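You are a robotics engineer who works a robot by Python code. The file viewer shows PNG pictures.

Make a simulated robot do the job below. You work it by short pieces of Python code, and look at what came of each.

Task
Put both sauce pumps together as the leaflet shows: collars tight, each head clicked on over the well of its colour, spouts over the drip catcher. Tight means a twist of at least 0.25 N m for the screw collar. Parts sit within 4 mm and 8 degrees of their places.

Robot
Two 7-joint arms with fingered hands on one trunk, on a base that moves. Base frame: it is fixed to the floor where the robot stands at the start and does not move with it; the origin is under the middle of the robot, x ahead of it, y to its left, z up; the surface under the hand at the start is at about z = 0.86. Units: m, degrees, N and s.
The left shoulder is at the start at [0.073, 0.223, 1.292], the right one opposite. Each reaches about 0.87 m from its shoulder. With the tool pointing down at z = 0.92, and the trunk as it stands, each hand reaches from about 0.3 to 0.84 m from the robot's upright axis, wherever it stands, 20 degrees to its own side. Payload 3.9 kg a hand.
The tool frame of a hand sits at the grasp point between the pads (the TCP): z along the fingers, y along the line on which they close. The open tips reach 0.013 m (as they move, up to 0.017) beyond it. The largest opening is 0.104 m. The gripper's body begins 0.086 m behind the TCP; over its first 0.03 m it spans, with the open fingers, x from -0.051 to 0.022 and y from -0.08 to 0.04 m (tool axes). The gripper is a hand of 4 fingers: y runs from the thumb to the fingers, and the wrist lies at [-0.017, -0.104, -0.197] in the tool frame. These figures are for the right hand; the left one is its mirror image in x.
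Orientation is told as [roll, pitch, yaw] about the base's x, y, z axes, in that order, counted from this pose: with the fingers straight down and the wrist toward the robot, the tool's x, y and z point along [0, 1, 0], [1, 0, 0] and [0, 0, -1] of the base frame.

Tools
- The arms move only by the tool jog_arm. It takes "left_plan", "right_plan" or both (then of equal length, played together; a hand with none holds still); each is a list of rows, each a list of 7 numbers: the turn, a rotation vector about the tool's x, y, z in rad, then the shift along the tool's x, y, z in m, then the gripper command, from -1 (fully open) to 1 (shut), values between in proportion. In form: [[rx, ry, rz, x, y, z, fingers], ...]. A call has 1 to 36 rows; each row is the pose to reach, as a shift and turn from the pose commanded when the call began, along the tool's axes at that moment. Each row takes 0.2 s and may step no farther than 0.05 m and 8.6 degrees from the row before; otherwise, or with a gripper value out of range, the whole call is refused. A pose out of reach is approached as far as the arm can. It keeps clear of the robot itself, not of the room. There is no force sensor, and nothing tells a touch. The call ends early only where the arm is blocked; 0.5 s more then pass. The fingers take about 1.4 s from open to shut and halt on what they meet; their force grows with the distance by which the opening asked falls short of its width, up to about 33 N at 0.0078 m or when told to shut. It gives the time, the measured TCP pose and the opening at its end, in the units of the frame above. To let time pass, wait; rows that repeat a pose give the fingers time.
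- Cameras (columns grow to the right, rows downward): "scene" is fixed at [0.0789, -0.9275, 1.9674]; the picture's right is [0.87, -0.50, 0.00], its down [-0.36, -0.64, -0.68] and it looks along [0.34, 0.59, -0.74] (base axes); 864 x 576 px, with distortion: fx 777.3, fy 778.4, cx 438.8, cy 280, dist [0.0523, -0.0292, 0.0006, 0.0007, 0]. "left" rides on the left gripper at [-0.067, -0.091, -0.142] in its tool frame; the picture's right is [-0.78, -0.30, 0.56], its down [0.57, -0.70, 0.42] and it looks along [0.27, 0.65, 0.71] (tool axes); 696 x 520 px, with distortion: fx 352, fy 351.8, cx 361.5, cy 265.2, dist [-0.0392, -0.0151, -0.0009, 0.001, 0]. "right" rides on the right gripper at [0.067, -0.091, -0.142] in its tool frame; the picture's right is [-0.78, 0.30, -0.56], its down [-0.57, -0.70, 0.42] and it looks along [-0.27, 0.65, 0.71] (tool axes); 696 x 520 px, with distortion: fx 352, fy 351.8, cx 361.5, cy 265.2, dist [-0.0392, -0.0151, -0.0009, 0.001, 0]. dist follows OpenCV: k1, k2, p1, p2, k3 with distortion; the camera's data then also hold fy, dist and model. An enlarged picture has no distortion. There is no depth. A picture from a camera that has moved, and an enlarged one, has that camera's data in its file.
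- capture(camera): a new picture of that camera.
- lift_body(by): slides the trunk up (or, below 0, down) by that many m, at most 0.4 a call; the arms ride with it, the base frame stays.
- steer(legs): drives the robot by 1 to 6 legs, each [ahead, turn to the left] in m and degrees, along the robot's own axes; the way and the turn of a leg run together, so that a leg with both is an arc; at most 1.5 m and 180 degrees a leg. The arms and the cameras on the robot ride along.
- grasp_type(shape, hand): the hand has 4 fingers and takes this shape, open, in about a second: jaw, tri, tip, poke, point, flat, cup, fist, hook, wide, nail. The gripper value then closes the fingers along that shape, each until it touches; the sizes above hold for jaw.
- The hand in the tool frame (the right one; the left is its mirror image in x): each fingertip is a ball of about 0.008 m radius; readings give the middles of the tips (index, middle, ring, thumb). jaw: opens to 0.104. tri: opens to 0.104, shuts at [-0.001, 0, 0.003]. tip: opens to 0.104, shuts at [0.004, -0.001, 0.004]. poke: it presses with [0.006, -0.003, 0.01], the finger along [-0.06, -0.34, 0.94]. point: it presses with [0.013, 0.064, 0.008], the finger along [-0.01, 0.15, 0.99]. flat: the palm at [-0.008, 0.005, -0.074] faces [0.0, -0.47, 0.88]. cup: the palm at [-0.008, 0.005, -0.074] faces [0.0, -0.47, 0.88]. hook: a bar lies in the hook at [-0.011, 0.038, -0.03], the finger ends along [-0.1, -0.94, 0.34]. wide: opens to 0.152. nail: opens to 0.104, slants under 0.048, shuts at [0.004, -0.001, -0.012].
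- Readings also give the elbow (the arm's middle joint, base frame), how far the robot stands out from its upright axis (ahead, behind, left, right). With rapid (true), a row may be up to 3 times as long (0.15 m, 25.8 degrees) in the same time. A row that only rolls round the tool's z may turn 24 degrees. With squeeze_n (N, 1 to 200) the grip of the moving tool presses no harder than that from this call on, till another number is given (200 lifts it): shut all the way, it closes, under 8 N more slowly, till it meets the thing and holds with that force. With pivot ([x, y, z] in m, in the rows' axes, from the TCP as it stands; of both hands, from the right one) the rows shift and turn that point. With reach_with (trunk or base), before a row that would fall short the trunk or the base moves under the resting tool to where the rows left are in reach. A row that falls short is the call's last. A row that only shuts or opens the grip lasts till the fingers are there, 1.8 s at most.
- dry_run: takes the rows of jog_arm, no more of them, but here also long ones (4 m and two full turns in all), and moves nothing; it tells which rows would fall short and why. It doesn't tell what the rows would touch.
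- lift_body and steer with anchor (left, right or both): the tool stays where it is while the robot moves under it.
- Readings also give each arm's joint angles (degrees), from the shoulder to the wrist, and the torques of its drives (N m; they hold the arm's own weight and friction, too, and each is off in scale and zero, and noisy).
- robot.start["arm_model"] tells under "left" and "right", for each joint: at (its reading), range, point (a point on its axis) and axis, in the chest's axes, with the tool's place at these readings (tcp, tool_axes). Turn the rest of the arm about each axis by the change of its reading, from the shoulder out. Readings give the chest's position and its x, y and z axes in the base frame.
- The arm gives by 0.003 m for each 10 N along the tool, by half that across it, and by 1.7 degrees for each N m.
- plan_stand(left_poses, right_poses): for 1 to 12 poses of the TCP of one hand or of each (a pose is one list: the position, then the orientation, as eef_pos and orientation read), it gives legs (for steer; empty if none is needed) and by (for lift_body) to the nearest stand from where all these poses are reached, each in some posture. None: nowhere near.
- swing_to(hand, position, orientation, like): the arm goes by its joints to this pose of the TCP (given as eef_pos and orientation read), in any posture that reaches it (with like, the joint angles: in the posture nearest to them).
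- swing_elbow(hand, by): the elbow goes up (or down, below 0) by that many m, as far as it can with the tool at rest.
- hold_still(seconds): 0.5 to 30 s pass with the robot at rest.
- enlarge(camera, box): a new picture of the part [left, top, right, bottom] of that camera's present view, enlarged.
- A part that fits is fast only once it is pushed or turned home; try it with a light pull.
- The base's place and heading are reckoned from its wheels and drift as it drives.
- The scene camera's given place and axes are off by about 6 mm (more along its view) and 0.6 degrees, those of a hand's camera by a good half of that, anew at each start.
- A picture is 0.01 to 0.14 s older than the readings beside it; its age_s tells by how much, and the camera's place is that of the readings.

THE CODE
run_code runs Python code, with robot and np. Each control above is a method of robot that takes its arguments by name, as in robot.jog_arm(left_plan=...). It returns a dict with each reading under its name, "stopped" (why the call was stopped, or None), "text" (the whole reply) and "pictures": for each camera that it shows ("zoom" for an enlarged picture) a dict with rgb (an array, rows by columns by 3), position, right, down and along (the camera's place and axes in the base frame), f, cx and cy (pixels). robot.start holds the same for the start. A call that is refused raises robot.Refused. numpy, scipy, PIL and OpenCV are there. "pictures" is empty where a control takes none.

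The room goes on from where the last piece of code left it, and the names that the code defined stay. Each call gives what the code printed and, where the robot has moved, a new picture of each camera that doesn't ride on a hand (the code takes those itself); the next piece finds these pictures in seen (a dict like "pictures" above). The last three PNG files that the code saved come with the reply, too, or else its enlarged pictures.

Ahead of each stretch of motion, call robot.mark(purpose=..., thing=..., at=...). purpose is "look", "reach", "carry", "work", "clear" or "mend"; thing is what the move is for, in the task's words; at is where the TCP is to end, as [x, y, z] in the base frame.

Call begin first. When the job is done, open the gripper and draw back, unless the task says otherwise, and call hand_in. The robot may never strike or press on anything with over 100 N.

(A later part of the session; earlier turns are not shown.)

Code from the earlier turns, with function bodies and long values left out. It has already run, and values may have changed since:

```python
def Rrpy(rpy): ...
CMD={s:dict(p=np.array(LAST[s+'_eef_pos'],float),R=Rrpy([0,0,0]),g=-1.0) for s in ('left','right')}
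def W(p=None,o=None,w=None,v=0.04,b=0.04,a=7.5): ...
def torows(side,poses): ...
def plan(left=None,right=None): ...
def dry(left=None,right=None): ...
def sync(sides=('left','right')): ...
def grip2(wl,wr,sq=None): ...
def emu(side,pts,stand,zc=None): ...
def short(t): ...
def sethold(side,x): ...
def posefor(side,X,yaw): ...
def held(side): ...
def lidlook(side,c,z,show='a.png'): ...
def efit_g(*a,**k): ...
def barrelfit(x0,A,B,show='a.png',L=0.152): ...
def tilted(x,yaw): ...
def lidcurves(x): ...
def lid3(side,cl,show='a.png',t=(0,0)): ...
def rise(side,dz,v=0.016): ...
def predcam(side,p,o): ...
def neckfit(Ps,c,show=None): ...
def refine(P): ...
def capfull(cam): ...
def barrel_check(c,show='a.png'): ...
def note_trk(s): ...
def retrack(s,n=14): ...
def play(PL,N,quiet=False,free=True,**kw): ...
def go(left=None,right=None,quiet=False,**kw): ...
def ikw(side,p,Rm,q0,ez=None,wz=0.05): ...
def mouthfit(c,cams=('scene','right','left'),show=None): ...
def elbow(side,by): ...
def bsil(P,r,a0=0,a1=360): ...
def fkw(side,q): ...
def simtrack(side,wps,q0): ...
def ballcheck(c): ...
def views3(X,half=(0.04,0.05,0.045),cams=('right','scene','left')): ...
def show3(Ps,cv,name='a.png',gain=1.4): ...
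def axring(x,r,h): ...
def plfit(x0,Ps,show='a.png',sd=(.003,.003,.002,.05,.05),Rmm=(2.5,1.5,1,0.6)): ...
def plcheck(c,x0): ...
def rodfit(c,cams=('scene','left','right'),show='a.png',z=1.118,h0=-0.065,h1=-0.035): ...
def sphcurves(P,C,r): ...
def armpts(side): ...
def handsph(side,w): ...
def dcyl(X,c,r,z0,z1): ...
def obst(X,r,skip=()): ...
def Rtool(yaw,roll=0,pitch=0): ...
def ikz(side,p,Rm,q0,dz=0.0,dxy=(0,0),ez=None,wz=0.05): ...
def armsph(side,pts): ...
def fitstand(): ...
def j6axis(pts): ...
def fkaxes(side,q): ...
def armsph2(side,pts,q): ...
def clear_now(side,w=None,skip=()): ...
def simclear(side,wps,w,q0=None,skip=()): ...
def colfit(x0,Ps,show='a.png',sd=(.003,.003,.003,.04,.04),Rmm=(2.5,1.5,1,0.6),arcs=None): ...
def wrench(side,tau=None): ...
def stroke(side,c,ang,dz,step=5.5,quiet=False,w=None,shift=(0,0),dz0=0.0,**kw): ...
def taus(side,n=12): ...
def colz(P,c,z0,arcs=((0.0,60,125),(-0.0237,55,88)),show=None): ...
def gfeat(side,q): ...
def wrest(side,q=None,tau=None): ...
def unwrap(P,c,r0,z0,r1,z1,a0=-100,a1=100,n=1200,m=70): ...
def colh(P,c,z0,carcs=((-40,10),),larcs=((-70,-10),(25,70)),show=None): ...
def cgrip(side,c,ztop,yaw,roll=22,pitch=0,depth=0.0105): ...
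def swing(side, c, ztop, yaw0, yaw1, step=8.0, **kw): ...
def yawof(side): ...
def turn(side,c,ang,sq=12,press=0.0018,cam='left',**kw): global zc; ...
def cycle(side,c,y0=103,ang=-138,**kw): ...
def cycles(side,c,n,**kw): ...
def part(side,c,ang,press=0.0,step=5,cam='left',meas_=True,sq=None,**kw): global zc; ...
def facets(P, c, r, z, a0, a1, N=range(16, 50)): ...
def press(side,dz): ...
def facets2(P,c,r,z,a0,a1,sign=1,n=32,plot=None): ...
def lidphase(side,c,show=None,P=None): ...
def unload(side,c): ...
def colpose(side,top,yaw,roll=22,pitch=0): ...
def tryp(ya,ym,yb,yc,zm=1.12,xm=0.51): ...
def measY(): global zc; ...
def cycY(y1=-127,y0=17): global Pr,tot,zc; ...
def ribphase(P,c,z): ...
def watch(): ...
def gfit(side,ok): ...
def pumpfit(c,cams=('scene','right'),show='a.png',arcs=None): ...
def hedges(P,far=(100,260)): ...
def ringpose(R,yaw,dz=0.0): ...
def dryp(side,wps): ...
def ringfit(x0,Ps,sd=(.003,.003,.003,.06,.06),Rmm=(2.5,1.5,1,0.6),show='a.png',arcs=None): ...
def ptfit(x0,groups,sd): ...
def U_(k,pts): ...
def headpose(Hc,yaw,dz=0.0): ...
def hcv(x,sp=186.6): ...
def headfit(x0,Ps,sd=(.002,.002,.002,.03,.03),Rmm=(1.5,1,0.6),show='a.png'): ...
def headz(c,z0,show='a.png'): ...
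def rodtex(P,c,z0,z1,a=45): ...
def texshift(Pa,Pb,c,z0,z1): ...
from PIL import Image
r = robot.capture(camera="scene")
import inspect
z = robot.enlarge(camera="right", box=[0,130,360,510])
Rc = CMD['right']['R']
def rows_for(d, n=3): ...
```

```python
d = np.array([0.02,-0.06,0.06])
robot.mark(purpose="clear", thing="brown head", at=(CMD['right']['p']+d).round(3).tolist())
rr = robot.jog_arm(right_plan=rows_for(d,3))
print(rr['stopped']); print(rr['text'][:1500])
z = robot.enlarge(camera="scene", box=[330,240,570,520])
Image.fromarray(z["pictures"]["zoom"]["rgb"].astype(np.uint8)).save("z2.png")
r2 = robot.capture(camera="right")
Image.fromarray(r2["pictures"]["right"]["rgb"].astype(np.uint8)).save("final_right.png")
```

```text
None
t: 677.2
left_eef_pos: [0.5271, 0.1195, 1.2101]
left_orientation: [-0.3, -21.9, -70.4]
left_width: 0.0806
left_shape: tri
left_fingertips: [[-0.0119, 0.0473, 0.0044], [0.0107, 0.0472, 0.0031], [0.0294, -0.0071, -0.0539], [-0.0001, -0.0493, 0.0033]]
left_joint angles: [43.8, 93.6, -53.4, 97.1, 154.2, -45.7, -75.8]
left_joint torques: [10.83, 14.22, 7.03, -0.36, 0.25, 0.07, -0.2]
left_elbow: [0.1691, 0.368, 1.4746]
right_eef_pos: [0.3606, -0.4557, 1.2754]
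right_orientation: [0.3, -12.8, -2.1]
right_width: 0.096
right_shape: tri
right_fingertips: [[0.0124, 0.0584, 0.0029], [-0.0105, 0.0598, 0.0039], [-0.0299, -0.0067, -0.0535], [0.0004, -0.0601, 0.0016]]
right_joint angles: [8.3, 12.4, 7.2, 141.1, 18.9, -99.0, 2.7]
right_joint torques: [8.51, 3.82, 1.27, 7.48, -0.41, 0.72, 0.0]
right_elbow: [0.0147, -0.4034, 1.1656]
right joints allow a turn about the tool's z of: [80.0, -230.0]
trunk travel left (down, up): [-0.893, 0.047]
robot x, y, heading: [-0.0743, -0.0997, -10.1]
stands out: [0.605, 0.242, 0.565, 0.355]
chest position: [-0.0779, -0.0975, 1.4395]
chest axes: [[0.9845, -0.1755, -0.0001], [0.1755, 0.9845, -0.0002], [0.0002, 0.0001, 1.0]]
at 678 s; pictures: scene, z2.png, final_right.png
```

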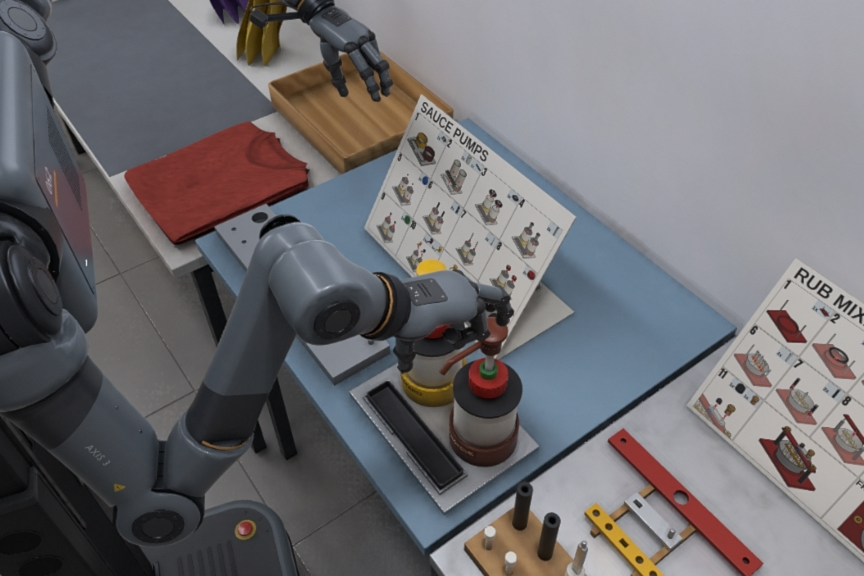

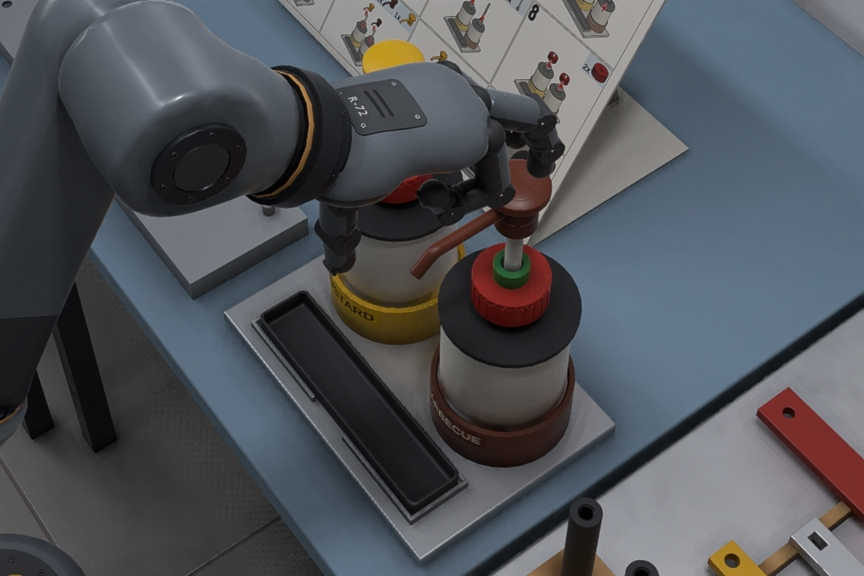

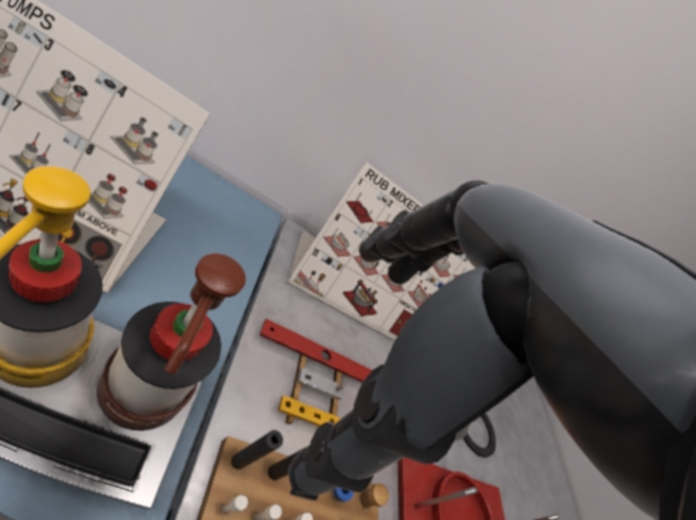

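Request:
hand_in()

```text
Handed in.
```

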